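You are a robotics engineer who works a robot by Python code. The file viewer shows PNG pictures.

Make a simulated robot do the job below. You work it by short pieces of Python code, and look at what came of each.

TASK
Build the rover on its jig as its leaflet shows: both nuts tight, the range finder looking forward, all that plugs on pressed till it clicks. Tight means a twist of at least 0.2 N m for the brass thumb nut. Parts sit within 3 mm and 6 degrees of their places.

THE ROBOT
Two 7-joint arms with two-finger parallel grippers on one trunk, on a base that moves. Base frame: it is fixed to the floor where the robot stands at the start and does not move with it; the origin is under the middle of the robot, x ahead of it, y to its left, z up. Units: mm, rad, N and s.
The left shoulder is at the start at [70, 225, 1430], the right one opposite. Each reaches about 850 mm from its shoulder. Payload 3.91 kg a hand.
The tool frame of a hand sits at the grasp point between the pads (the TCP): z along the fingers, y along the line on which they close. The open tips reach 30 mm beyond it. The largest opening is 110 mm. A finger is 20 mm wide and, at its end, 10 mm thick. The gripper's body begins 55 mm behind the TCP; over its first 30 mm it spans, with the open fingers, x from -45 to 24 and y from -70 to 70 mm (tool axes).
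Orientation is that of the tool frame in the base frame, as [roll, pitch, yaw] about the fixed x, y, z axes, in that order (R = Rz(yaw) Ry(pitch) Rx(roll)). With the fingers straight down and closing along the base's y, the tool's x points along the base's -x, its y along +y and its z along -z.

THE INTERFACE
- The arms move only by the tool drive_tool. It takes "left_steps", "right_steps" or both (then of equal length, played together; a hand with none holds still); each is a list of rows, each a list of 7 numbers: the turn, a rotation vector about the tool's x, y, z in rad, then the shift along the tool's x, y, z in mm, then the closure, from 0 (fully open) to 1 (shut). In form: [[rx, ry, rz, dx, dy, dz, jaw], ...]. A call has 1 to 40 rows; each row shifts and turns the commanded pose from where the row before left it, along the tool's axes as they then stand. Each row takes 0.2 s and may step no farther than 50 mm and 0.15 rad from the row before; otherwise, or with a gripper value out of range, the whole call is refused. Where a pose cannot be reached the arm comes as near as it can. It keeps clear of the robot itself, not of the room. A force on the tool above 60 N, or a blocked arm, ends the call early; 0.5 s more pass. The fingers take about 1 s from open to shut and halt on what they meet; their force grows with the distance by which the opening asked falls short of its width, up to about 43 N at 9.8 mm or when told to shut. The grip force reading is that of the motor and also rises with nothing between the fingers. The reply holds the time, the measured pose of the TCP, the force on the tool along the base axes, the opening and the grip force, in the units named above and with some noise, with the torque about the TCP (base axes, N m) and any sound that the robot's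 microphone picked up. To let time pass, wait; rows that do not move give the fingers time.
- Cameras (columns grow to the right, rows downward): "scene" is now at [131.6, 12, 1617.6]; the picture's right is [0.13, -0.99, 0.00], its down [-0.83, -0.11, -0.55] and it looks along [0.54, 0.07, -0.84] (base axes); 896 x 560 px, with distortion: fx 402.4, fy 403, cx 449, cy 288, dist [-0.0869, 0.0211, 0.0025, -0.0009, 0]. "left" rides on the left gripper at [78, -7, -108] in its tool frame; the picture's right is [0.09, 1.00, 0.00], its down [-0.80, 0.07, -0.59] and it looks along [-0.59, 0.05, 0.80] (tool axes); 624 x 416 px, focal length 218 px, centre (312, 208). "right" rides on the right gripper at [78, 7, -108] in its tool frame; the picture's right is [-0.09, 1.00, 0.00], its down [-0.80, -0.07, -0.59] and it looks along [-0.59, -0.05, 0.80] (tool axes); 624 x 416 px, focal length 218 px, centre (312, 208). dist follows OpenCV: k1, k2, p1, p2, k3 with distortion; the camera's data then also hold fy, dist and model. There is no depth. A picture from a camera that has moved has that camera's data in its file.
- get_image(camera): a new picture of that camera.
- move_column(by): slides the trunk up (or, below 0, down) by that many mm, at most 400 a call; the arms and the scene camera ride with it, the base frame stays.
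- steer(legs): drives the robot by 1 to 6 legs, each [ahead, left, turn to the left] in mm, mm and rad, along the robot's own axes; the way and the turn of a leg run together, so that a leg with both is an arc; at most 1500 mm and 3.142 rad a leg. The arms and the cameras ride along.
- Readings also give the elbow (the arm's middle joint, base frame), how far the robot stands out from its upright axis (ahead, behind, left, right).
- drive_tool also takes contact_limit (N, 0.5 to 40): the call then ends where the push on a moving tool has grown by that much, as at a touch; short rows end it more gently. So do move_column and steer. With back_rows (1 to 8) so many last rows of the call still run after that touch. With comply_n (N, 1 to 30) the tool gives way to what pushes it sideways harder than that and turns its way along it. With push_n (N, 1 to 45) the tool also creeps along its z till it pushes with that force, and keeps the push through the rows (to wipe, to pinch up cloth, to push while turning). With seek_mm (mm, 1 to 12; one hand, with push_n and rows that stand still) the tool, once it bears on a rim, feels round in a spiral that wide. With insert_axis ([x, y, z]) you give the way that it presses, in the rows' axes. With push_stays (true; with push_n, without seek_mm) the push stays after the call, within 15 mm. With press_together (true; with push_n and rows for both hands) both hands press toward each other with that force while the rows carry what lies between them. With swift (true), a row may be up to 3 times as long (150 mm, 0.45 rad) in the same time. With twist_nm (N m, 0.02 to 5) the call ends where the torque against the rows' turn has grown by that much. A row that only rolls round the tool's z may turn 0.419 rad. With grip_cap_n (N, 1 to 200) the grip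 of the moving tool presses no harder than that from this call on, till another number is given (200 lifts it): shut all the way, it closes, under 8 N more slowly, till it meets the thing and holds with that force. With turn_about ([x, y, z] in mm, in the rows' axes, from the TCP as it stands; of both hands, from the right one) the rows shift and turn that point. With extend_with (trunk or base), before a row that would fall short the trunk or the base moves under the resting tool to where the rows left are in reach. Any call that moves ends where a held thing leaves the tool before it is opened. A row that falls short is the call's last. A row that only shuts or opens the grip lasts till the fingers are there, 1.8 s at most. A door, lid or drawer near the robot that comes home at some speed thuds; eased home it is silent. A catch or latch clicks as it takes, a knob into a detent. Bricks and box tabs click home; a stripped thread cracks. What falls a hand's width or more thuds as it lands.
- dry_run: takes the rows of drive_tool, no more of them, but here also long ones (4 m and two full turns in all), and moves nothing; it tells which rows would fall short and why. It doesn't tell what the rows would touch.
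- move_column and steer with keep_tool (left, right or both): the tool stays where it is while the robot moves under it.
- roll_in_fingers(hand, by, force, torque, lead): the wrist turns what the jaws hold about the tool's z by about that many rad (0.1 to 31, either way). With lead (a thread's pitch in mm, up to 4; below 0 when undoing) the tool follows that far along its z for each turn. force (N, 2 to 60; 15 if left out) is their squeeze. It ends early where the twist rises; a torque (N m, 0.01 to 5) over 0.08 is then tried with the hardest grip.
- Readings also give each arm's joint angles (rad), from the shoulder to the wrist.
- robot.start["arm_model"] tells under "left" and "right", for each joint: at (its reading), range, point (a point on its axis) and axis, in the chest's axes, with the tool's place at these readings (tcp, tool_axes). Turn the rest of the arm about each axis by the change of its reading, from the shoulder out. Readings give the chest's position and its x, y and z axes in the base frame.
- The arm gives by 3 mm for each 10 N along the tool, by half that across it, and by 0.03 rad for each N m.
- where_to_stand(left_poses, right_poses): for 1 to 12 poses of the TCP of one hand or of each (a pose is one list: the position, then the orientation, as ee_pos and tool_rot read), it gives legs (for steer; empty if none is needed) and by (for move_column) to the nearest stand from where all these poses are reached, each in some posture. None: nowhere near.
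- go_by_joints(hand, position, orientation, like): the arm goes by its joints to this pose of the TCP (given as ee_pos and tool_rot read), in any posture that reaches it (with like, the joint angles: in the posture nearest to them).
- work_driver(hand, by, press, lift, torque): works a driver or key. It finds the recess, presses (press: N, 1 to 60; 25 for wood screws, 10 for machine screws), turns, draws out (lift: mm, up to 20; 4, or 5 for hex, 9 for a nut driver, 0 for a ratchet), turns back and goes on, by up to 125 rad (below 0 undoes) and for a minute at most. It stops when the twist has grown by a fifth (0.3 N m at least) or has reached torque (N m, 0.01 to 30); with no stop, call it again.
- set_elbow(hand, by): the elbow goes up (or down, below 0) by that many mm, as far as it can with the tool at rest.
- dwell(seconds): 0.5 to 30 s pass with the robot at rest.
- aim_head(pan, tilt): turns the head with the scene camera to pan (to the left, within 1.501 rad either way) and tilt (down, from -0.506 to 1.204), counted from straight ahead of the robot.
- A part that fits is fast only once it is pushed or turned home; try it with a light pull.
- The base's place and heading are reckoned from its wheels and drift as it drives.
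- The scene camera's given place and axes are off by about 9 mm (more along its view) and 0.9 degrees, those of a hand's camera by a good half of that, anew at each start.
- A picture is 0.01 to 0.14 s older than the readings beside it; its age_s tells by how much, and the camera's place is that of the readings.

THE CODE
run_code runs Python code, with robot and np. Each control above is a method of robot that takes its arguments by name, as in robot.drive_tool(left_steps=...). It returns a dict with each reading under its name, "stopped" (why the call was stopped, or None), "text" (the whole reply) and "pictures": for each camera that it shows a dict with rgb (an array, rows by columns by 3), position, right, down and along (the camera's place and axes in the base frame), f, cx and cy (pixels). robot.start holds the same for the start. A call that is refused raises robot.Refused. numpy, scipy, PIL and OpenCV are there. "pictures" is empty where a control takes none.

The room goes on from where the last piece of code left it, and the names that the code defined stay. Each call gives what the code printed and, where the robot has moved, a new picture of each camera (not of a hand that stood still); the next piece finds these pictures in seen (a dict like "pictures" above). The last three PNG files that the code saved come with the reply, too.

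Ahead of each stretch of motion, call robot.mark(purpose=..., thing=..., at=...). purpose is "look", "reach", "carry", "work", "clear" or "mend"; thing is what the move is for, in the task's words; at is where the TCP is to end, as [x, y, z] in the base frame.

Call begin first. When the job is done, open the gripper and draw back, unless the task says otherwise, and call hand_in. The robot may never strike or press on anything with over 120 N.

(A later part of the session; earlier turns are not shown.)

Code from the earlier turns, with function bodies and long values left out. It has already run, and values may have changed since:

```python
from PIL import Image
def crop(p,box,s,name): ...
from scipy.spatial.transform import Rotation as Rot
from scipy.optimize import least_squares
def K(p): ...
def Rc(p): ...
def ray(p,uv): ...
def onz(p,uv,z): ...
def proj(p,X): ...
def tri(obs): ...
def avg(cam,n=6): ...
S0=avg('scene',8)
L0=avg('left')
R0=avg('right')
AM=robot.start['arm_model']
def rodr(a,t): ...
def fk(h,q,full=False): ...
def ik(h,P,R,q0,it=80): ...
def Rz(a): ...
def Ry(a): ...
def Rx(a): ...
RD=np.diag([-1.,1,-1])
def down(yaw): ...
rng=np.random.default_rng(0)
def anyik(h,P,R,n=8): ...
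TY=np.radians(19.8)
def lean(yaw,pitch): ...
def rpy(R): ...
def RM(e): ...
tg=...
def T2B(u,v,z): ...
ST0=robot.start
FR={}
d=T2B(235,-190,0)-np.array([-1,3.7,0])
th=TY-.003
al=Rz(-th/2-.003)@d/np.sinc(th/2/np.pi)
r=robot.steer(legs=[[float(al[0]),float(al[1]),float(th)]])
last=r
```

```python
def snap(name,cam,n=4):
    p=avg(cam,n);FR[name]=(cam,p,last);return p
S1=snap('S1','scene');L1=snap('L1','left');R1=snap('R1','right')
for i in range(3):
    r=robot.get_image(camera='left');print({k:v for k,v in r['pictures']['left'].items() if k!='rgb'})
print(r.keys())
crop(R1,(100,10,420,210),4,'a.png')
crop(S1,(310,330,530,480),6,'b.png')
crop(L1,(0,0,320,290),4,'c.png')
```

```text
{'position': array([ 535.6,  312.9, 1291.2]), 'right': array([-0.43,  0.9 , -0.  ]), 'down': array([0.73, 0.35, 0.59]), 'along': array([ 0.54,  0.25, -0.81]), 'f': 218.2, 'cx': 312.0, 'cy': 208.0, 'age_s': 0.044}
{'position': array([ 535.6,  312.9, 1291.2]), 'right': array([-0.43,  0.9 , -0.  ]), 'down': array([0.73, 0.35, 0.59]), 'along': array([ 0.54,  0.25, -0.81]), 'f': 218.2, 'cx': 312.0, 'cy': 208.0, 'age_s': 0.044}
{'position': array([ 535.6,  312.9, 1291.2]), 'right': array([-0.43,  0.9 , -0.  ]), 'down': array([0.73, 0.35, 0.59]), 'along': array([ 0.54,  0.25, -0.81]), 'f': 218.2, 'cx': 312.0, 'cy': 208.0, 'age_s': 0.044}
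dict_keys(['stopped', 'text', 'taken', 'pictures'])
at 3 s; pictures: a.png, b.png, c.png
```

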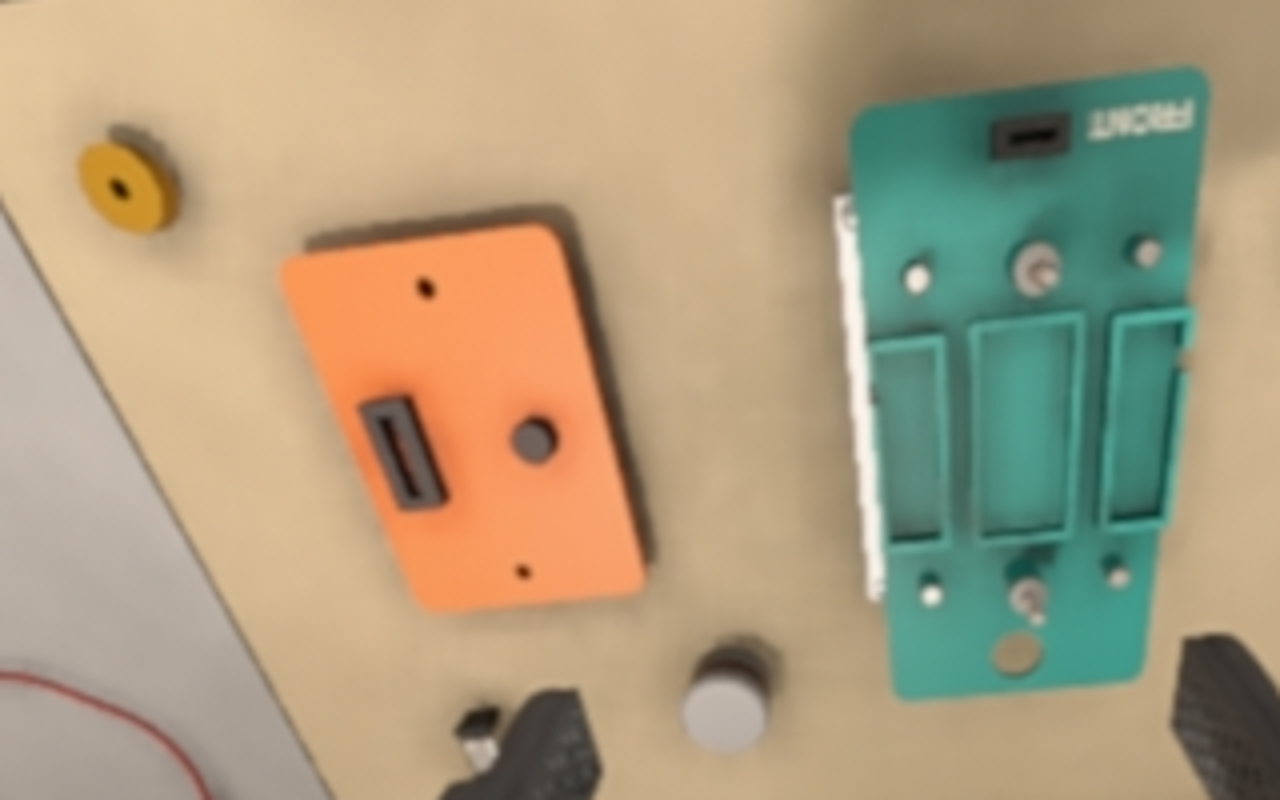

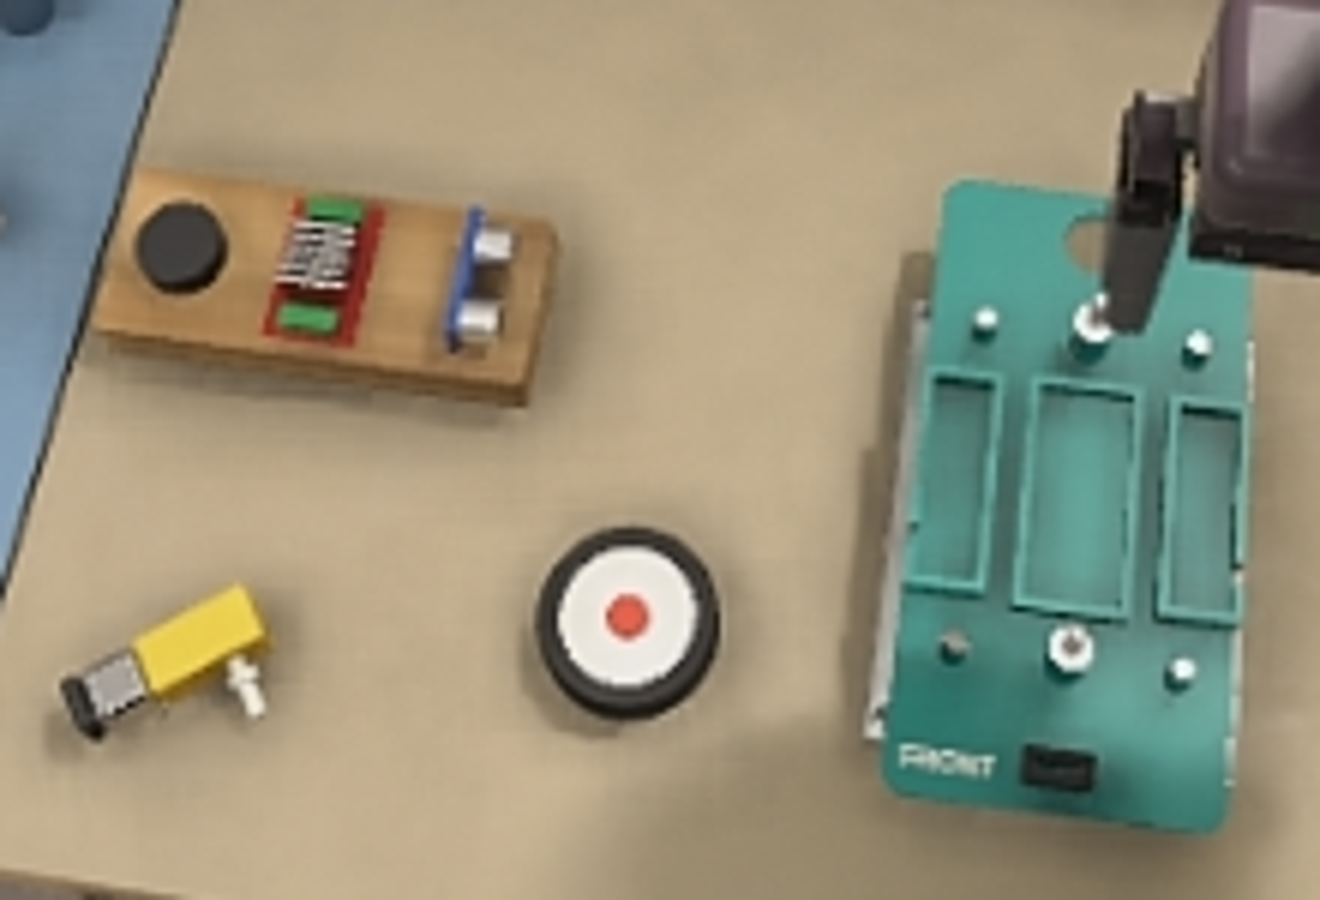

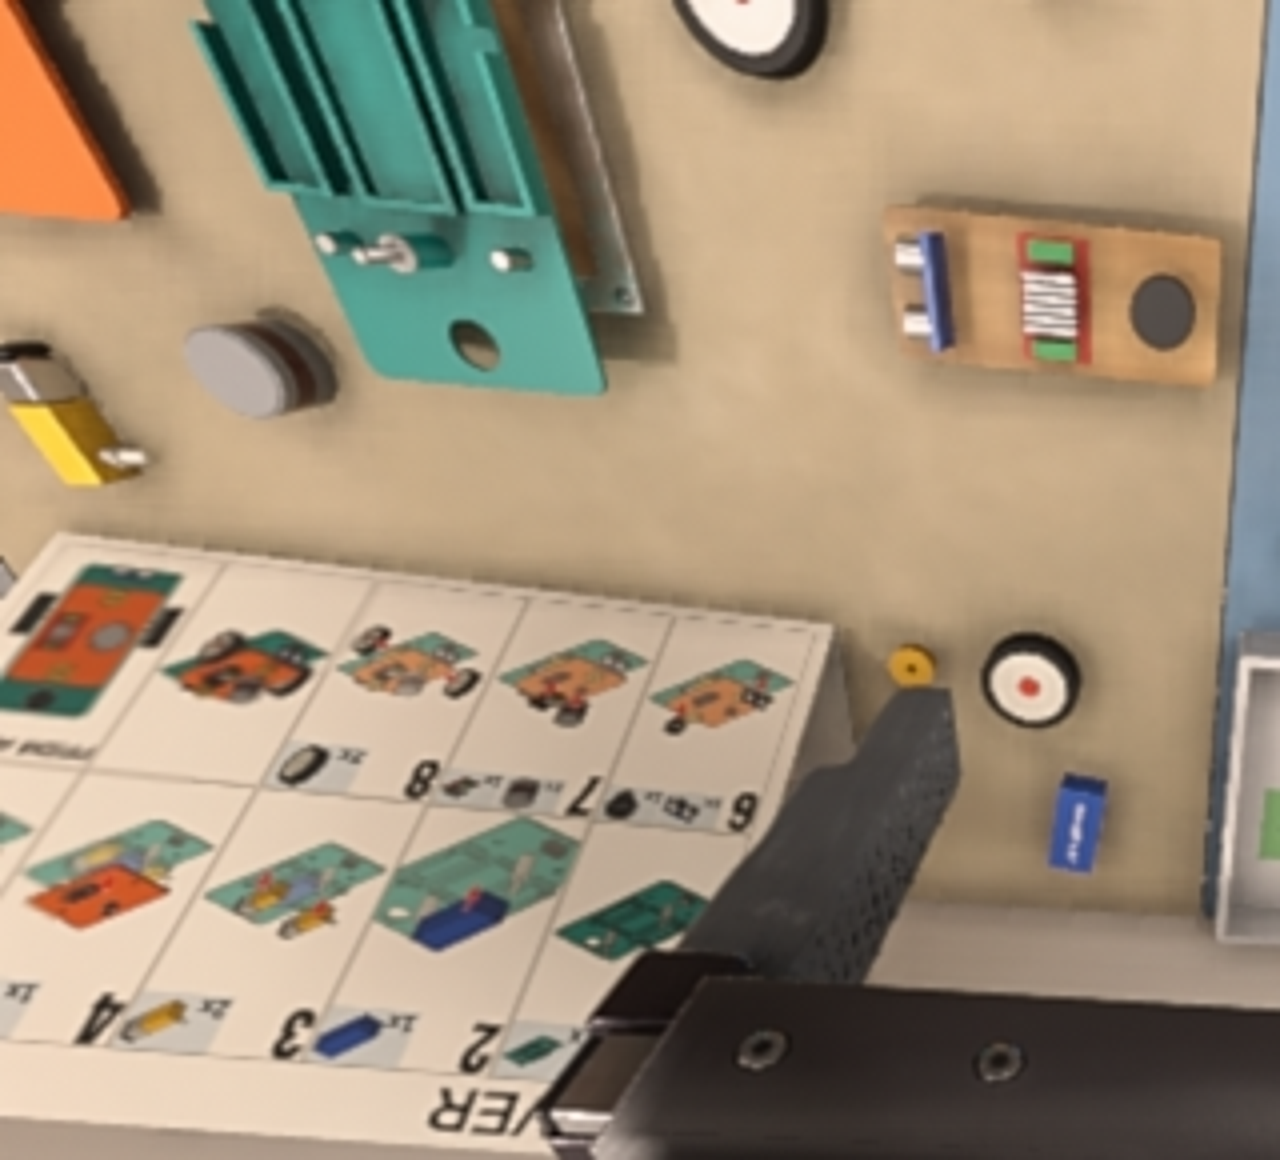

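```python
from PIL import ImageDraw
WB=Rz(-TY)   # base -> work frame (u into the table, v left)
def toolW(r,h): return WB@np.array(r[h+'_ee_pos']),WB@RM(r[h+'_tool_rot'])
for n in('L0','L1','R0','R1'):
    cam,p,r=FR[n];P,R=np.array(r[cam+'_ee_pos']),RM(r[cam+'_tool_rot'])
    with np.printoptions(precision=4): print(n,R.T@(p['position']-P),(Rc(p)@R).ravel())
def view(rgb,box,s,name,pts=(),lines=(),gamma=1.,grid=0):
    a=rgb if gamma==1 else (255*(rgb/255.)**gamma).astype(np.uint8)
    im=Image.fromarray(a).crop(box);im=im.resize((int(im.width*s),int(im.height*s)),Image.BICUBIC);d=ImageDraw.Draw(im)
    f=lambda uv:((uv[0]-box[0])*s,(uv[1]-box[1])*s)
    for uv in pts:
        x,y=f(uv);d.line([x-5,y,x+5,y],fill=(255,0,0));d.line([x,y-5,x,y+5],fill=(255,0,0))
    for L in lines: d.line([f(uv) for uv in L],fill=(255,0,255))
    if name: im.save(name)
    return im
for n,fn in(('L0','a.png'),('R1','b.png')):
    cam,p,r=FR[n];P,R=np.array(r[cam+'_ee_pos']),RM(r[cam+'_tool_rot']);g=r[cam+'_finger_gap']/2
    Ls=[proj(p,np.array([[10,s*g,-30],[10,s*g,30],[10,s*(g+10),30],[10,s*g,30],[-10,s*g,30],[-10,s*g,-30]])@R.T+P) for s in(1,-1)]
    view(p['rgb'],(160,150,480,290),4,fn,lines=Ls,gamma=.6)
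```

```text
L0 [  77.5228   -5.8893 -109.5487] [ 0.0874  0.9962  0.0026 -0.8009  0.0719 -0.5946 -0.5924  0.05    0.8041]
L1 [  76.6499   -7.0084 -107.731 ] [ 0.088   0.9961  0.0006 -0.7988  0.071  -0.5972 -0.5949  0.0521  0.8021]
R0 [  79.4293    6.8807 -108.2733] [-0.087   0.9962 -0.0004 -0.8006 -0.0703 -0.5951 -0.5929 -0.0514  0.8037]
R1 [  77.4125    5.8863 -107.6947] [-0.0877  0.9962  0.0012 -0.8005 -0.0698 -0.5953 -0.5929 -0.0532  0.8036]
at 3 s; pictures: a.png, b.png
```

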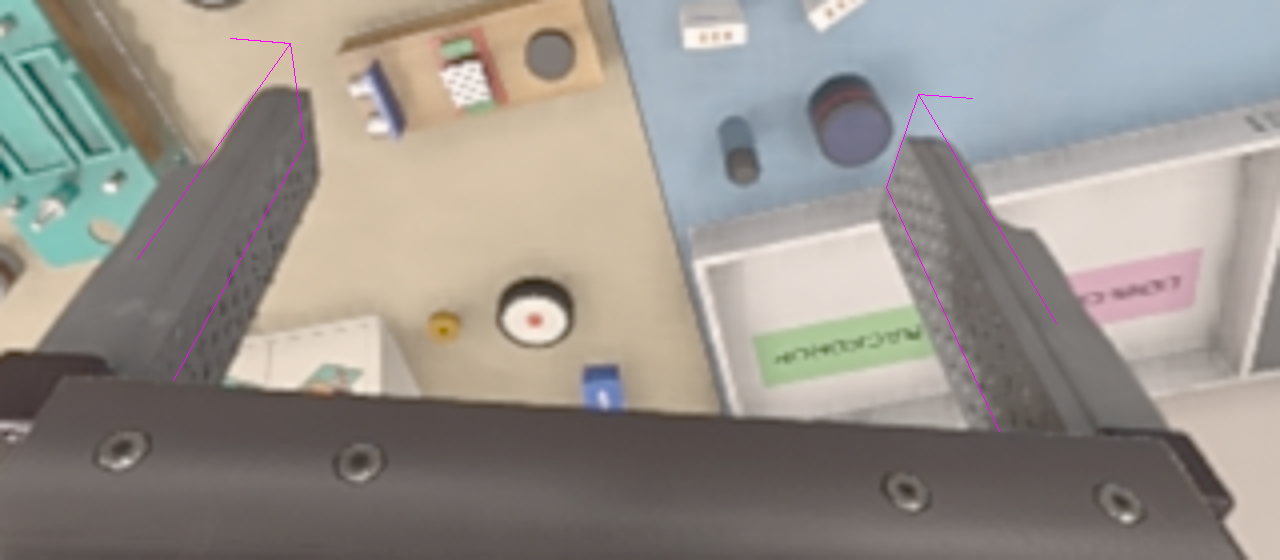

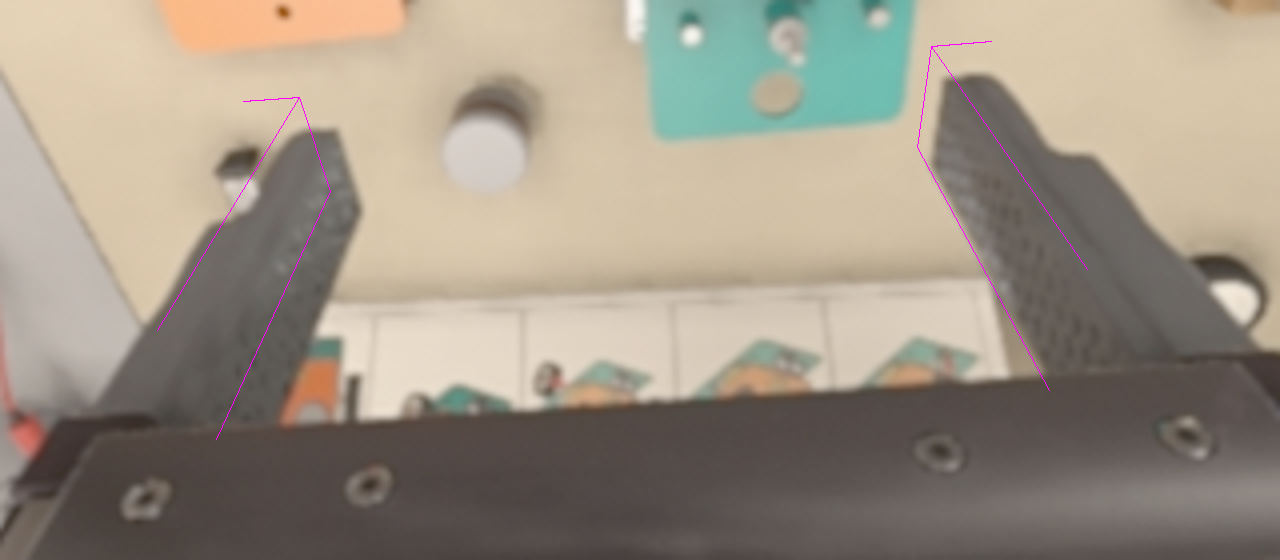

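```python
OBS={}  # (frame, point) -> (uv, sigma px)
def add(fr,org,s,d,sig=.5):
    for k,v in d.items(): OBS[(fr,k)]=(np.array(org,float)+np.array(v,float)/s,sig)
add('R1',(100,10),4,dict(nut2=(120,189),dkF=(426,288),dkR=(523.5,572),dkPeg=(533,441),sock=(1031,136),pFR=(916,278),pFL=(1147,253),pRR=(931,595),pRL=(1118,577),shF=(1037,270),shR=(1028,597),tipR=(1036,617),hole=(1017,654),
 bFR=(974,325),bFL=(1081,316),bRL=(1072,538),bRR=(980,544),lFi=(1116,317),lFo=(1190,312),lRo=(1165,524),lRi=(1106,528),rFi=(941,340),rFo=(869,345),rRi=(946,545),rRo=(888,549),lidar=(724,712)))
add('R1',(0,0),1,dict(wheel1=(457.7,64.8),caster=(563,129.7)),.8)
add('S1',(310,330),6,dict(caster=(178,245),wheel1=(627,616),pRL=(986,319),pRR=(1198,345),pFL=(954,645),pFR=(1181,670),shF=(1071,648),sock=(1059,769),bRL=(1037,380),bRR=(1139,390),bFR=(1126,616),bFL=(1018,604),
 lRo=(930,368),lRi=(998,376),lFi=(980,590),lFo=(908,582),rRi=(1174,398),rRo=(1245,405),rFo=(1237,622),rFi=(1163,614)))
add('L1',(0,0),4,dict(caster=(1163,312),pRL=(503,259),pRR=(329,243),shR=(396,254),tipR=(362,255),hole=(474,345),bRL=(453,211),bRR=(365,201),lRo=(532,214),lRi=(476,208),rRo=(270,187),rRi=(330,194),rFo=(197,24),lidar=(236,371),nut1=(911,668),wheel2=(1029,686)))
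add('S0',(325,180),4,dict(wheel2=(198,213),nut1=(307,206),nut2=(1175,523),wheel1=(433,587),caster=(104,481),lidar=(797,276),dkR=(942,356),pRL=(573,372),pRR=(688,353),pFL=(620,523),pFR=(741,499),sock=(697,565),hole=(615,327)))
add('L0',(0,50),4,dict(nut2=(149,464),dkF=(322,487),dkR=(457,621),wheel1=(842,359),caster=(1190,454),nut1=(1083,728),wheel2=(1174,720),lidar=(612,681),sock=(545,384),pFL=(638,428),pRL=(750,585)))
add('R0',(300,90),4,dict(caster=(895,508),sock=(201,546)),.7)
GOBS={'left':dict(a=(309,89),b=(320,176),c=(902,137),d=(879,214),s1=(122,450),s2=(358,462),s3=(905,491),s4=(1118,502)),
 'right':dict(a=(337,130),b=(362,212),c=(944,77),d=(932,164),s1=(146,498),s2=(369,485),s3=(940,452),s4=(1186,437))}
# parameters: name -> [value, prior mean, prior sigma]
PAR={}
def par(n,v,s):
    if n not in PAR: PAR[n]=[float(v),float(v),float(s)]
for k,v in dict(cu=593,cv=-227,cz=845,shx=50,shz=25,tipz=42,pFx=-50,pRx=50,py=36,pz=10,sockx=-86,sockz=8,holex=76,bF=-37,bR=37,by=17,bz=8,mF=-36,mR=36,mi=28,mo=50,mz=8).items(): par(k,v,50)
par('cyaw',0,.2);par('gw',8,3);par('gz',30,.7);par('gx',0,.2);par('sx',24,5);par('sz',-52,10);par('sy1',22,10);par('sy2',42,10)
for c in('scene','left','right'):
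    for i in range(3): par(f'{c}_t{i}',0,(8 if c=='scene' else 4));par(f'{c}_r{i}',0,(.012 if c=='scene' else .007))
par('st0x',0,15);par('st0y',0,15);par('st0a',0,.02)
def chl(V):
    d=dict(shF=(-V['shx'],0,V['shz']),shR=(V['shx'],0,V['shz']),tipF=(-V['shx'],0,V['tipz']),tipR=(V['shx'],0,V['tipz']),sock=(V['sockx'],0,V['sockz']),hole=(V['holex'],0,0))
    for a in'FR':
        for b,s in(('L',1),('R',-1)):
            d['p'+a+b]=(V['p'+a+'x'],s*V['py'],V['pz']);d['b'+a+b]=(V['b'+a],s*V['by'],V['bz'])
            for o in'io': d[b.lower()+a+o]=(V['m'+a],s*V['m'+o],V['mz'])
    return d
def nommount(h):
    ts=[];Rs=[]
    for n,(cam,p,r) in FR.items():
        if cam==h:
            P,R=np.array(r[cam+'_ee_pos']),RM(r[cam+'_tool_rot']);ts.append(R.T@(p['position']-P));Rs.append((Rc(p)@R).T)
    return np.mean(ts+[np.array([78,-7 if h=='left' else 7,-108.])]*3,0),Rot.from_matrix(Rs).mean().as_matrix()
def rv(v): return Rot.from_rotvec(v).as_matrix()
def camW(n,V=None):
    V=V or VAL;cam,p,r=FR[n];o=WB@p['position'];R=WB@Rc(p).T
    if n in('S0','L0','R0'):
        A=Rz(V['st0a']);o=A@o+[V['st0x'],V['st0y'],0];R=A@R
    g=lambda pre:np.array([V.get(pre+str(i),0) for i in range(3)])
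    o=o+R@g(cam+'_t')+g(n+'_t');R=R@rv(g(cam+'_r')+g(n+'_r'))
    q=dict(p);q.update(position=o,right=R[:,0],down=R[:,1],along=R[:,2]);return q
def fproj(q,X):
    Xc=(np.atleast_2d(X)-q['position'])@Rc(q).T;x=Xc[:,0]/Xc[:,2];y=Xc[:,1]/Xc[:,2]
    if 'dist' in q:
        k1,k2,p1,p2,k3=q['dist'];r2=x*x+y*y;f=1+k1*r2+k2*r2*r2
        x,y=x*f+2*p1*x*y+p2*(r2+2*x*x),y*f+p1*(r2+2*y*y)+2*p2*x*y
    return np.c_[q['f']*x+q['cx'],q.get('fy',q['f'])*y+q['cy']]
def camT(h,V=None):
    V=V or VAL;t,R=NM[h];g=lambda pre:np.array([V[pre+str(i)] for i in range(3)])
    o=t+R@g(h+'_t');R=R@rv(g(h+'_r'));return dict(position=o,right=R[:,0],down=R[:,1],along=R[:,2],f=218.2,cx=312.,cy=208.)
def C2W(x,V=None):
    V=V or VAL;return np.array(x,float)@Rz(V['cyaw']).T+[V['cu'],V['cv'],V['cz']]
def PT(k,V=None,ch=None):
    V=V or VAL;ch=ch or chl(V)
    return C2W(ch[k],V) if k in ch else np.array([V[k+'.'+a] for a in'xyz'])
EXTRA=[]
def BA(verbose=True):
    global VAL,NM,SD
    NM={h:nommount(h) for h in('left','right')}
    VAL={k:v[0] for k,v in PAR.items()};ch=chl(VAL);byf={}
    for (f,k),(uv,s) in OBS.items():
        byf.setdefault(f,[]).append((k,uv,s))
        for i in range(3): par(f'{f}_t{i}',0,.35);par(f'{f}_r{i}',0,.0012)
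        if k not in ch and k+'.x' not in PAR:
            X=onz(camW(f),uv,825)
            for a,x in zip('xyz',X): par(k+'.'+a,x,200)
    names=list(PAR);x0,mu,sg=np.array([PAR[n] for n in names]).T
    def res(z,lab=None):
        V=dict(zip(names,mu+z*sg));ch=chl(V);out=[z];pts={}
        for f,L in byf.items():
            for k,_,_ in L:
                if k not in pts: pts[k]=PT(k,V,ch)
            e=fproj(camW(f,V),np.array([pts[k] for k,_,_ in L]))-np.array([uv for _,uv,_ in L])
            out.append((e/np.array([[s] for _,_,s in L])).ravel())
            if lab is not None: lab+= [(f,k,ee) for (k,_,_),ee in zip(L,e)]
        G=dict(a=(V['gx']+V['gw'],-55,V['gz']),b=(V['gx']-V['gw'],-55,V['gz']),c=(V['gx']+V['gw'],55,V['gz']),d=(V['gx']-V['gw'],55,V['gz']),s1=(V['sx'],-V['sy2'],V['sz']),s2=(V['sx'],-V['sy1'],V['sz']),s3=(V['sx'],V['sy1'],V['sz']),s4=(V['sx'],V['sy2'],V['sz']))
        for h,o in GOBS.items():
            e=fproj(camT(h,V),np.array([G[k] for k in o]))-(np.array(list(o.values()))/4+[160,150]);out.append(e.ravel()/.4)
            if lab is not None: lab+=[(h,k,ee) for k,ee in zip(o,e)]
        for fn in EXTRA: out.append(np.atleast_1d(fn(V)))
        return np.concatenate(out)
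    s=least_squares(res,(x0-mu)/sg,loss='soft_l1',f_scale=2,x_scale='jac',max_nfev=25)
    VAL=dict(zip(names,mu+s.x*sg));SD=dict(zip(names,np.sqrt(np.diag(np.linalg.inv(s.jac.T@s.jac)))*sg))
    for n in names: PAR[n][0]=VAL[n]
    lab=[];res(s.x,lab)
    print('rms px',np.sqrt(np.mean([e@e for _,_,e in lab])/2).round(2),[(f,k,e.round(1).tolist()) for f,k,e in lab if np.linalg.norm(e)>1.2])
    if verbose:
        print(' '.join(f"{n}={VAL[n]:.{4 if PAR[n][2]<.21 else 1}f}({SD[n]:.{4 if PAR[n][2]<.21 else 1}f})" for n in names if '.' not in n and n.split('_')[0] not in FR))
        for n in names:
            if n.endswith('.x'): print(n[:-2],PT(n[:-2]),np.array([SD[n[:-1]+a] for a in'xyz']))
BA()
```

```text
rms px 1.27 [('L1', 'rFo', [-7.2, -16.6])]
cu=600.8(1.0) cv=-235.6(0.6) cz=839.6(1.8) shx=51.9(0.3) shz=23.4(1.3) tipz=40.6(1.3) pFx=-52.1(0.5) pRx=51.8(0.5) py=35.0(0.2) pz=12.6(1.1) sockx=-84.3(0.6) sockz=7.2(1.6) holex=87.5(0.7) bF=-36.5(0.5) bR=36.3(0.5) by=17.1(0.3) bz=7.5(1.2) mF=-33.9(0.4) mR=34.4(0.4) mi=28.7(0.3) mo=51.2(0.3) mz=8.5(1.1) cyaw=0.0124(0.0027) gw=9.1(0.1) gz=30.2(0.7) gx=-0.0293(0.2003) sx=24.8(1.8) sz=-64.0(1.6) sy1=23.7(0.7) sy2=43.2(1.3) scene_t0=-2.7(3.7) scene_r0=0.0029(0.0050) scene_t1=1.4(4.2) scene_r1=0.0091(0.0043) scene_t2=2.2(2.2) scene_r2=-0.0067(0.0026) left_t0=-0.3(0.4) left_r0=0.0067(0.0034) left_t1=-4.3(0.7) left_r1=0.0029(0.0021) left_t2=-8.2(0.7) left_r2=0.0037(0.0013) right_t0=-5.2(0.2) right_r0=0.0072(0.0039) right_t1=-2.2(0.7) right_r1=-0.0030(0.0016) right_t2=-5.2(0.7) right_r2=0.0047(0.0015) st0x=3.6(1.1) st0y=-4.3(1.9) st0a=0.0068(0.0025)
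nut2 [ 504.39 -532.25  811.68] [1.25 2.48 3.17]
dkF [ 541.05 -439.57  815.85] [1.2  1.93 3.27]
dkR [ 644.79 -437.06  815.13] [1.62 1.85 3.04]
dkPeg [ 591.82 -414.12  825.22] [ 40.14  67.5  183.95]
lidar [ 713.25 -362.7   825.59] [1.61 1.33 2.26]
wheel1 [550.5  -96.52 813.94] [1.21 0.93 1.97]
caster [646.87  77.4  829.69] [1.26 1.01 1.69]
nut1 [850.03 -68.74 806.33] [3.01 1.62 4.24]
wheel2 [852.15   3.   813.74] [3.3  1.39 4.64]
at 3 s; pictures: none, as the robot has not moved
```

```python
del OBS[('L1','rFo')];BA(False)
def Z(fr,uv,z,org=(0,0),s=1): return onz(camW(fr),np.array(org,float)+np.array(uv,float)/s,z)
from scipy.spatial.transform import Slerp
from scipy.ndimage import gaussian_filter1d
CMD={h:toolW(last,h) for h in('left','right')};JAW={'left':0.,'right':0.}
def jw(gap): return float(np.clip(1-gap/110.,0,1))
def dense(h,wps,blend=40,vmax=46,wmax=.14):
    P,R=CMD[h];j=JAW[h];Ps=[P];Qs=[Rot.from_matrix(R).as_quat()];Js=[j]
    for w in wps:
        P1=np.array(w[0],float);R1=R if len(w)<2 or w[1] is None else w[1];j1=j if len(w)<3 or w[2] is None else jw(w[2])
        dr=Rot.from_matrix(R.T@R1).as_rotvec()
        n=max(1,int(np.ceil(max(np.linalg.norm(P1-P),np.linalg.norm(dr)*vmax/wmax))))
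        for t in np.arange(1,n+1)/n:
            Ps.append(P+(P1-P)*t);q=Rot.from_matrix(R@rv(dr*t)).as_quat();Qs.append(q if q@Qs[-1]>0 else -q);Js.append(j+(j1-j)*t)
        P,R,j=P1,R1,j1
    A=np.c_[Ps,Qs,Js]
    if len(wps)>1 and blend>0:
        m=len(A)-1;B=np.r_[2*A[0]-A[m:0:-1],A,2*A[-1]-A[-2::-1]]
        A=gaussian_filter1d(B,min(blend/2,m/4.1),axis=0)[m:2*m+1]
    return A
def torows(A,n):
    t=np.arange(n+1)/n
    if n>=4:
        v=np.ones(n);v[0]=v[-1]=.5;t=np.r_[0,np.cumsum(v)]/v.sum()
    S=np.array([np.interp(t*(len(A)-1),np.arange(len(A)),A[:,k]) for k in range(8)]).T;rows=[]
    for a,b in zip(S[:-1],S[1:]):
        Ra=Rot.from_quat(a[3:7]).as_matrix();Rb=Rot.from_quat(b[3:7]).as_matrix()
        rows.append([float(x) for x in np.r_[Rot.from_matrix(Ra.T@Rb).as_rotvec(),Ra.T@(b[:3]-a[:3]),np.clip(b[7],0,1)]])
    return rows
def plan(left=None,right=None,blend=40,vmax=46,wmax=.14,hold=0):
    D={h:dense(h,w,blend,vmax,wmax) for h,w in(('left',left),('right',right)) if w}
    n=max(int(np.ceil((len(A)-1)/vmax)) for A in D.values());n=n+1 if n>=4 else n
    out={h+'_steps':torows(A,n) for h,A in D.items()}
    for v in out.values(): v+=[[0.]*6+[v[-1][6]]]*hold
    return out
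def yawlean(R):
    return np.degrees(Rot.from_matrix(R@RD.T).as_euler('ZYX')*[1,-1,1])
LOG=[]
def show(r,hands=('left','right')):
    global last;last=r;LOG.append(r)
    std=('t','stopped','text','pictures','trunk travel left (down, up)','robot x, y, heading','stands out','chest position','chest axes','head pan, tilt')
    print('t',r['t'],'stopped:',r['stopped'],'chest z',r['chest position'][2],{k:v for k,v in r.items() if k not in std and k not in ST0})
    for h in hands:
        P,R=toolW(r,h);print(' ',h,'P',P,'ypr',yawlean(R),'dCmd',P-CMD[h][0],'F',WB@r[h+'_wrist_force'],'T',WB@r[h+'_ft_torque'],'gap',r[h+'_finger_gap'],'grip',r[h+'_grasp_force'],'q',np.array(r[h+'_joint angles']))
def sync(h): CMD[h]=toolW(last,h)
def run(steps,**kw):
    r=robot.drive_tool(**steps,**kw);hs=[k[:-6] for k in steps]
    for h in hs:
        P,R=CMD[h]
        for row in steps[h+'_steps']: P=P+R@np.array(row[3:6]);R=R@rv(row[:3])
        CMD[h]=(P,R);JAW[h]=steps[h+'_steps'][-1][6]
    show(r,hs)
    for h in hs:
        if r['stopped'] or 'push_n' in kw or 'comply_n' in kw: sync(h)
    return r
def go(left=None,right=None,blend=40,vmax=46,wmax=.14,hold=0,**kw): return run(plan(left,right,blend,vmax,wmax,hold),**kw)
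def dry(left=None,right=None,**k):
    s=plan(left,right,**k);print({k:len(v) for k,v in s.items()},robot.dry_run(**s)['text'])
for uv in[(1063,790),(1105,793),(1093,871),(1051,868)]: print('batt',Z('L1',uv,812,s=4))
for uv in[(916,186),(944,181),(968,222),(940,228)]: print('m2',Z('S0',uv,812,(325,180),4))
for uv in[(133,640),(240,585),(259,622),(152,680)]: print('m1',Z('S1',uv,812,(310,330),6))
print('leaf TL',tri([(camW('S1'),(457,184.5)),(camW('S0'),(406,116.5))]),'BL',Z('L1',(834,626),792,s=4),'BR',Z('L1',(58,533),792,s=4))
view(S1['rgb'],(440,175,680,345),5.5,'a.png');view(S1['rgb'],(360,230,480,330),9,'b.png')
```

```text
rms px 0.24 []
batt [929.42  22.57 812.  ]
batt [929.22  50.21 812.  ]
batt [996.54  41.79 812.  ]
batt [996.57  12.32 812.  ]
m2 [ 784.24 -472.13  812.  ]
m2 [ 784.91 -492.78  812.  ]
m2 [ 747.22 -495.31  812.  ]
m2 [ 745.88 -474.71  812.  ]
m1 [520.59  61.86 812.  ]
m1 [543.07  31.93 812.  ]
m1 [532.44  22.71 812.  ]
m1 [509.33  52.24 812.  ]
leaf TL (array([ 983.  , -117.38, 1059.54]), [0.2794913726186119, 0.27949137261854423]) BL [ 835.99 -116.1   792.  ] BR [ 820.64 -543.17  792.  ]
at 3 s; pictures: a.png, b.png
```

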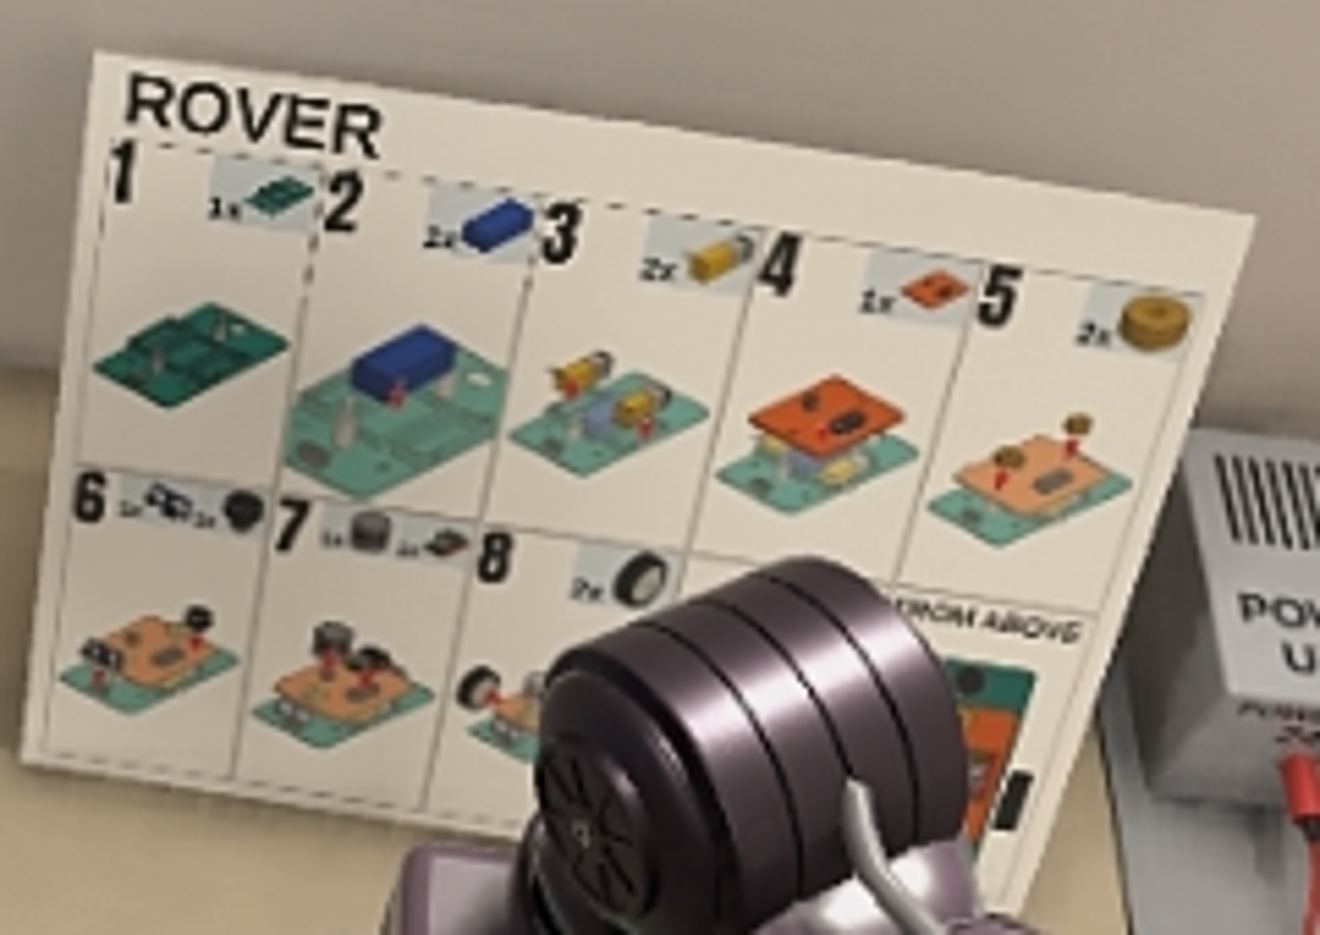

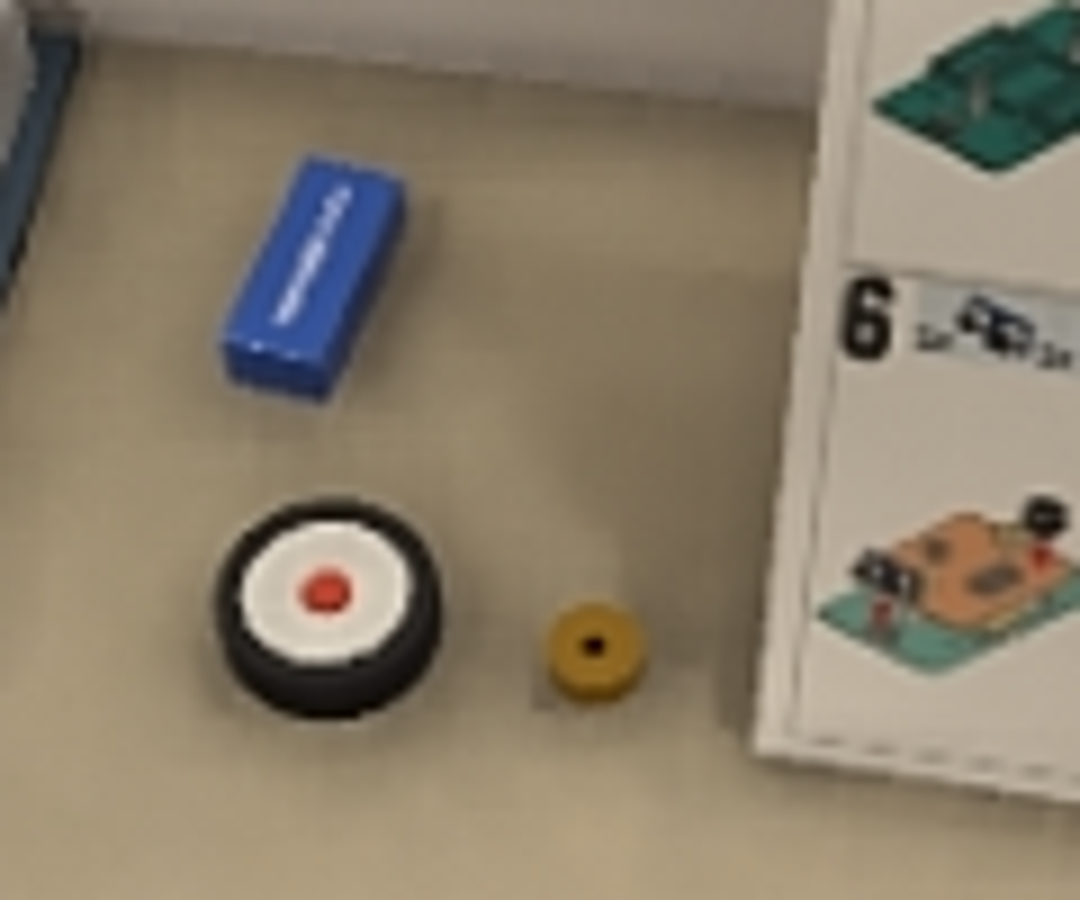

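```python
def mark(purpose,thing,P): robot.mark(purpose=purpose,thing=thing,at=[float(x) for x in WB.T@np.array(P,float)])
Rb=lean(np.radians(-7.5),.35);Pb=np.array([961,32,803.])-30*Rb[:,2]
up=np.array([0,0,150.])
hl=Pb-70*Rb[:,2];hr=np.array([748,-484,915.])
print(CMD)
dry(left=[(hl+up,Rb,60)],right=[(hr+up,down(0),50)])
```

```text
{'left': (array([ 685.86,  120.5 , 1183.  ]), array([[-1.  , -0.01, -0.01],
       [-0.01,  1.  , -0.  ],
       [ 0.01, -0.  , -1.  ]])), 'right': (array([ 600.13, -290.35, 1053.7 ]), array([[-1.  , -0.01, -0.  ],
       [-0.01,  1.  , -0.  ],
       [ 0.  , -0.  , -1.  ]]))}
{'left_steps': 8, 'right_steps': 8} left hand would fall short: row 5, 6, 7, 8 (row 5: joint 1, 2 at its end (1 is at the shoulder); short by 22.0 mm and 0.017 rad; another posture of the arm reaches the last pose; with extend_with the robot looks for a place from which the rows are in reach)
right hand would fall short: row 1, 2, 3, 4, 5, 6, 7, 8 (row 1: the arm would meet the robot's body; short by 17.0 mm and 0.0 rad; another posture of the arm reaches the last pose; with extend_with the robot looks for a place from which the rows are in reach)
at 3 s; pictures: scene
```

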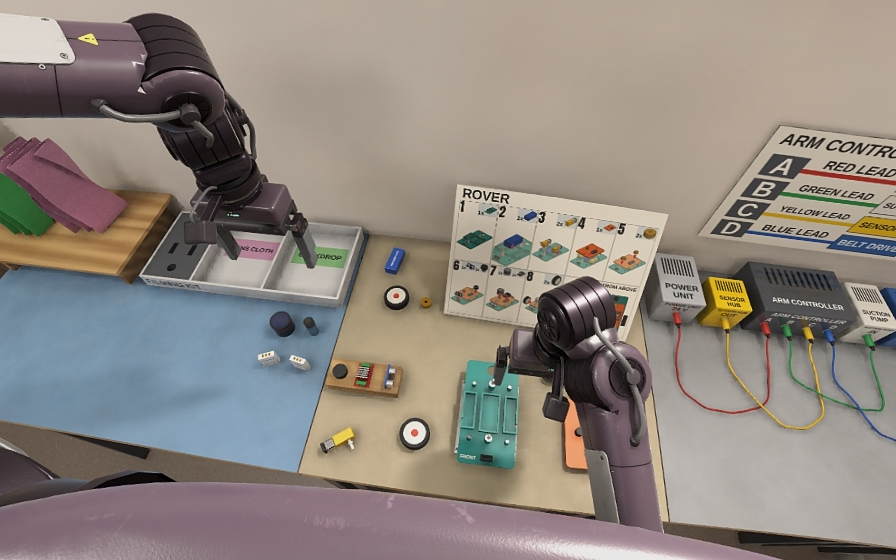

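```python
def chestW(z=None):
    o=WB@np.array(last['chest position']);A=WB@np.array(last['chest axes']).T
    if z is not None:o[2]=z
    return o,A
def postures(h,P,R,z=None,n=30,pr=6):
    o,A=chestW(z);lo,hi=np.array(AM[h]['range']).T;out=[]
    for i in range(n):
        q0=np.array([rng.uniform(0,2),rng.uniform(.2,1.3),rng.uniform(-2.2,0),rng.uniform(.6,2),rng.uniform(-1,0),rng.uniform(-1.5,.3),rng.uniform(-2.8,2.8)])
        q,e=ik(h,A.T@(np.array(P)-o),A.T@R,q0,60)
        if e<2e-3 and q[1]<1.57: out.append((np.minimum(q-lo,hi-q).min(),q,o+A@fk(h,q,True)[2][3]))
    out.sort(key=lambda t:t[2][2])
    for m,q,el in out[::max(1,len(out)//pr)] if pr else []: print('   margin %.2f'%m,q,'elbow',el.round())
    return out
print(chestW())
print('L hover');postures('left',hl,Rb,1280)
print('L grasp');postures('left',Pb,Rb,1280,pr=3)
print('L place');postures('left',[590,-235,920],lean(0,.35),1280)
print('R hover');postures('right',hr,down(0),1280)
print('R place');_=postures('right',[590,-275,920],down(np.pi),1280)
```

```text
(array([ 242.03, -193.31, 1430.3 ]), array([[ 1.  , -0.01,  0.  ],
       [ 0.01,  1.  ,  0.  ],
       [-0.  , -0.  ,  1.  ]]))
L hover
   margin 0.37 [ 0.65 -0.03  0.08  1.04  0.04 -1.34 -0.23] elbow [ 503.   23. 1053.]
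   margin 0.44 [ 0.66  0.04  0.04  1.02 -0.32 -1.33  0.13] elbow [ 505.   46. 1056.]
   margin 0.33 [ 0.66 -0.08  0.1   1.03  0.24 -1.34 -0.43] elbow [ 505.   11. 1056.]
   margin 0.26 [ 0.7  -0.14  0.15  0.99  0.52 -1.29 -0.73] elbow [ 514.   -7. 1066.]
   margin 0.60 [ 0.77  0.2  -0.15  0.9  -0.83 -1.17  0.72] elbow [ 524.   88. 1082.]
   margin 0.39 [ 1.    0.38 -0.74  0.78 -1.08 -0.73  1.27] elbow [ 552.  130. 1140.]
   margin 0.38 [ 1.04  0.4  -0.84  0.77 -1.09 -0.65  1.34] elbow [ 556.  134. 1149.]
   margin 0.43 [ 1.26  0.45 -1.4   0.8  -1.04 -0.27  1.66] elbow [ 572.  144. 1197.]
L grasp
   margin 0.40 [ 0.79 -0.    0.06  0.63 -0.04 -1.07 -0.15] elbow [ 533.   32. 1083.]
   margin 0.33 [ 1.02  0.18 -0.57  0.36 -0.72 -0.72  0.79] elbow [ 567.   76. 1138.]
   margin 0.11 [ 1.16  0.12 -0.93  0.15 -0.81 -0.44  1.02] elbow [ 585.   54. 1170.]
   margin 0.33 [ 1.3   0.14 -2.12  0.36 -0.72  0.3   1.97] elbow [ 592.   56. 1190.]
L place
   margin 0.19 [ 0.05  0.02 -0.75  1.97 -0.85 -1.82  1.56] elbow [336.  22. 981.]
   margin 0.14 [ 0.01 -0.08 -0.66  1.94 -1.1  -1.87  1.69] elbow [324.  -5. 982.]
   margin 0.11 [-0.01 -0.12 -0.62  1.93 -1.2  -1.89  1.74] elbow [319. -17. 984.]
   margin 0.08 [-0.03 -0.17 -0.58  1.91 -1.31 -1.93  1.79] elbow [314. -32. 986.]
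   margin 0.06 [-0.04 -0.21 -0.56  1.9  -1.37 -1.95  1.81] elbow [310. -41. 988.]
   margin 0.24 [ 0.21  0.21 -1.04  2.02 -0.08 -1.77  1.12] elbow [377.  76. 992.]
   margin 0.05 [ 1.49  0.02 -1.87  1.89 -1.42 -0.51 -2.82] elbow [ 605.   20. 1249.]
   margin 0.13 [ 1.57 -0.01 -1.94  1.9  -1.34 -0.45 -2.79] elbow [ 606.   11. 1271.]
   margin 0.21 [ 1.89 -0.2  -2.18  1.95 -1.01 -0.24 -2.63] elbow [ 586.  -42. 1361.]
R hover
   margin 0.07 [ 0.27  0.09  0.08  1.66  0.18 -1.94 -0.26] elbow [ 407. -446.  997.]
   margin 0.05 [ 0.28  0.17 -0.05  1.64  0.5  -1.96 -0.46] elbow [ 411. -470. 1001.]
   margin 0.05 [ 1.3   0.88 -1.49  1.46 -1.42 -0.16  2.15] elbow [ 511. -636. 1226.]
   margin 0.05 [ 1.3   0.88 -1.5   1.46 -1.42 -0.16  2.15] elbow [ 511. -636. 1226.]
   margin 0.06 [ 1.31  0.88 -1.51  1.46 -1.41 -0.15  2.15] elbow [ 511. -636. 1227.]
   margin 0.12 [ 1.41  0.88 -1.66  1.48 -1.35 -0.08  2.18] elbow [ 515. -636. 1245.]
   margin 0.24 [ 1.58  0.85 -1.92  1.51 -1.23  0.03  2.24] elbow [ 523. -632. 1275.]
R place
   margin 0.06 [ 1.41  0.54 -1.74  2.02 -1.41 -0.24 -0.09] elbow [ 574. -556. 1233.]
   margin 0.07 [ 1.42  0.54 -1.75  2.02 -1.4  -0.23 -0.09] elbow [ 574. -555. 1235.]
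   margin 0.10 [ 1.46  0.54 -1.79  2.03 -1.36 -0.21 -0.08] elbow [ 576. -554. 1245.]
   margin 0.10 [ 1.46  0.53 -1.79  2.03 -1.36 -0.21 -0.08] elbow [ 577. -554. 1246.]
   margin 0.11 [ 1.47  0.53 -1.8   2.03 -1.36 -0.21 -0.08] elbow [ 577. -553. 1247.]
   margin 0.11 [ 1.47  0.53 -1.8   2.03 -1.35 -0.21 -0.08] elbow [ 577. -553. 1248.]
   margin 0.14 [ 1.5   0.53 -1.83  2.03 -1.33 -0.19 -0.07] elbow [ 579. -551. 1255.]
   margin 0.31 [ 1.68  0.47 -2.03  2.06 -1.16 -0.1  -0.01] elbow [ 586. -536. 1300.]
   margin 0.32 [ 1.69  0.46 -2.04  2.06 -1.15 -0.1  -0.01] elbow [ 586. -535. 1303.]
   margin 0.08 [ 2.08  0.15 -2.48  2.11 -0.64  0.08  0.19] elbow [ 578. -450. 1411.]
at 3 s; pictures: none, as the robot has not moved
```

```python
dry(right=[([735,-484,1030],down(0),50)])
dry(right=[([640,-330,1020],down(0),90),([735,-484,1030],down(0),50)])
dry(right=[([600,-300,1010],down(0),90),([735,-484,1030],down(0),50)])
print('L now-hover');postures('left',hl+up,Rb,1430,pr=3)
print('L place');postures('left',[590,-235,900],lean(0,.35),1420)
print('L front');postures('left',[520,-235,900],down(0),1420)
print('R place');_=postures('right',[590,-275,900],down(np.pi),1420)
```

```text
{'right_steps': 7} right hand would fall short: row 1, 2, 3, 4, 5, 6, 7 (row 1: the arm would meet the robot's body; short by 20.0 mm and 0.0 rad; another posture of the arm reaches the last pose; with extend_with the robot looks for a place from which the rows are in reach)
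{'right_steps': 7} right hand would fall short: row 2, 3, 4, 5, 6, 7 (row 2: the arm would meet the robot's body; short by 37.0 mm and 0.0 rad; another posture of the arm reaches the last pose; with extend_with the robot looks for a place from which the rows are in reach)
{'right_steps': 7} right hand would fall short: row 3, 4, 5, 6, 7 (row 3: the arm would meet the robot's body; short by 34.0 mm and 0.0 rad; another posture of the arm reaches the last pose; with extend_with the robot looks for a place from which the rows are in reach)
L now-hover
   margin 0.41 [ 0.65  0.01  0.06  1.04 -0.17 -1.34 -0.03] elbow [ 503.   36. 1203.]
   margin 0.58 [ 0.8   0.23 -0.22  0.87 -0.89 -1.12  0.81] elbow [ 529.   96. 1239.]
   margin 0.39 [ 1.15  0.43 -1.13  0.78 -1.08 -0.45  1.5 ] elbow [ 565.  141. 1324.]
L place
   margin 0.43 [-0.01  0.03 -1.07  1.54  0.91 -1.19  0.15] elbow [ 311.   22. 1120.]
   margin 0.67 [ 0.24  0.26 -1.24  1.62  0.07 -1.34  1.18] elbow [ 382.   91. 1136.]
   margin 0.67 [ 0.31  0.28 -1.26  1.62 -0.22 -1.33  1.48] elbow [ 402.   96. 1143.]
   margin 0.67 [ 0.48  0.27 -1.34  1.58 -0.68 -1.28  2.  ] elbow [ 444.   93. 1161.]
   margin 0.55 [ 0.63  0.24 -1.48  1.54 -0.92 -1.19  2.35] elbow [ 482.   82. 1182.]
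   margin 0.05 [ 1.36 -0.19 -2.35  1.54 -0.89 -0.53 -2.95] elbow [ 589.  -38. 1345.]
L front
   margin 0.47 [-0.04  0.07 -0.78  1.62 -0.7  -1.54  1.47] elbow [ 308.   37. 1120.]
   margin 0.47 [-0.07  0.09 -0.82  1.65 -0.43 -1.54  1.24] elbow [ 300.   42. 1120.]
   margin 0.46 [-0.07  0.1  -0.85  1.66 -0.26 -1.54  1.11] elbow [ 297.   44. 1120.]
   margin 0.12 [ 0.11  0.03 -0.78  1.49 -1.35 -1.48  2.11] elbow [ 352.   25. 1123.]
   margin 0.05 [ 0.61  0.15 -1.39  1.47 -1.42 -0.94  2.72] elbow [ 481.   56. 1177.]
   margin 0.15 [ 0.8   0.14 -1.62  1.5  -1.32 -0.74  2.85] elbow [ 520.   54. 1211.]
   margin 0.05 [ 1.39 -0.17 -2.34  1.6  -0.84 -0.2  -2.95] elbow [ 592.  -32. 1354.]
R place
   margin 0.33 [-0.09  0.02 -0.64  1.63  1.13 -1.52  2.66] elbow [ 297. -412. 1120.]
   margin 0.17 [-0.02  0.07 -0.3   1.6  -1.29 -1.51 -1.54] elbow [ 321. -436. 1120.]
   margin 0.05 [-0.13  0.06 -0.61  1.69  0.81 -1.53  2.95] elbow [ 285. -427. 1120.]
   margin 0.12 [ 0.62  0.49 -1.24  1.59 -1.34 -0.8  -0.71] elbow [ 476. -542. 1201.]
   margin 0.16 [ 0.7   0.5  -1.34  1.6  -1.31 -0.75 -0.67] elbow [ 489. -545. 1214.]
   margin 0.48 [ 1.22  0.41 -2.04  1.66 -0.99 -0.38 -0.35] elbow [ 572. -521. 1313.]
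at 3 s; pictures: scene
```

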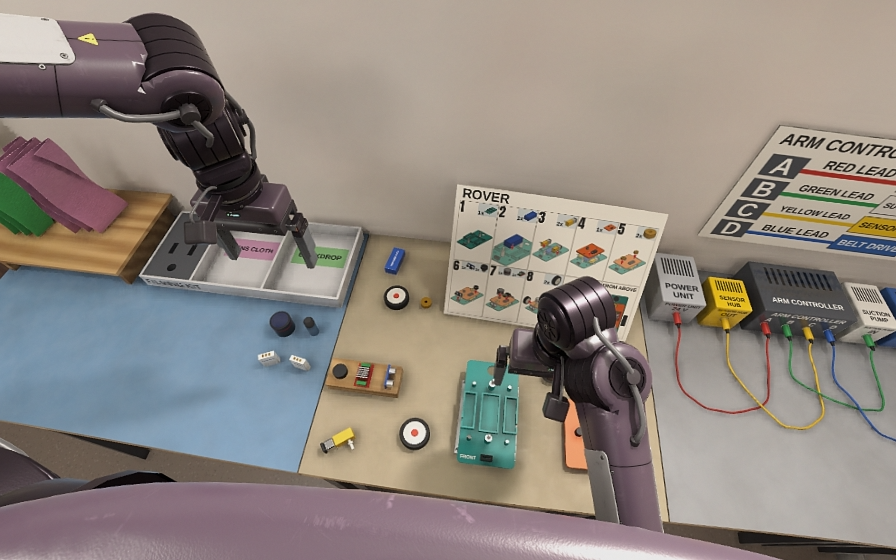

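```python
dry(right=[([720,-484,1045],lean(0,.45),50)])
dry(right=[([630,-320,1045],lean(0,.25),90),([720,-484,1045],lean(0,.4),50)])
```

```text
{'right_steps': 6} every row is in reach
{'right_steps': 7} every row is in reach
at 3 s; pictures: scene
```

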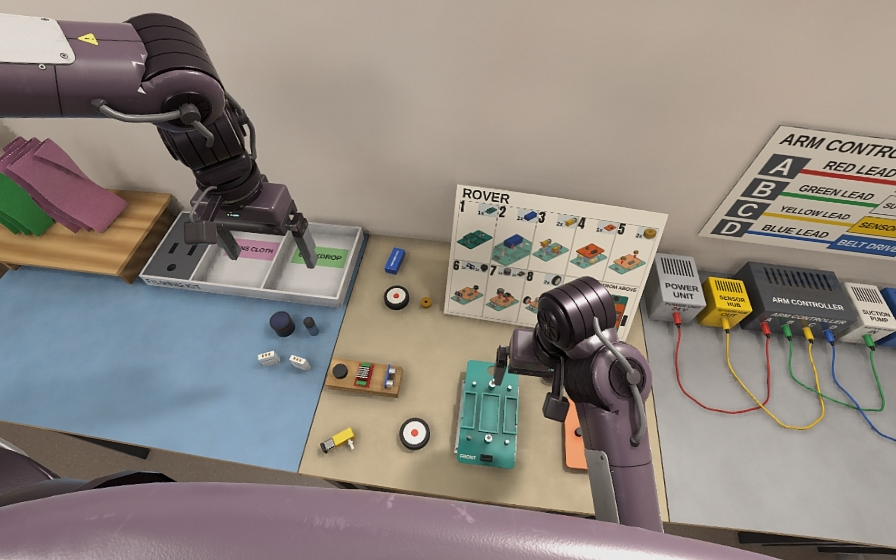

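```python
o,A=chestW();tgt=hl+up
q1,e=ik('left',A.T@(tgt-o),A.T@Rb,[.75,.2,-.15,.9,-.7,-1.2,.6]);print(q1,e)
q0=np.array(last['left_joint angles'])
for t in np.linspace(0,1,9):
    P,R,pts,_=fk('left',q0+(q1-q0)*t,True);print((o+A@P).round(),yawlean(A@R).round(),(o+A@pts[3]).round())
```

```text
[ 0.74  0.17 -0.1   0.92 -0.75 -1.21  0.61] 4.38091459993124e-05
[ 682.  118. 1185.] [ 1. -0. -0.] [ 453.  256. 1564.]
[ 747.  215. 1231.] [ 6. 19. -2.] [ 391.  300. 1533.]
[ 771.  318. 1254.] [14. 34. -2.] [ 342.  325. 1477.]
[ 770.  399. 1236.] [22. 41. -3.] [ 318.  330. 1405.]
[ 770.  434. 1179.] [28. 43. -3.] [ 322.  313. 1330.]
[ 791.  409. 1105.] [29. 39. -3.] [ 354.  277. 1265.]
[ 834.  325. 1044.] [23. 32. -2.] [ 405.  223. 1223.]
[ 887.  193. 1021.] [11. 25. -2.] [ 465.  156. 1209.]
[ 927.   36. 1047.] [-8. 20.  0.] [ 520.   80. 1225.]
at 3 s; pictures: none, as the robot has not moved
```

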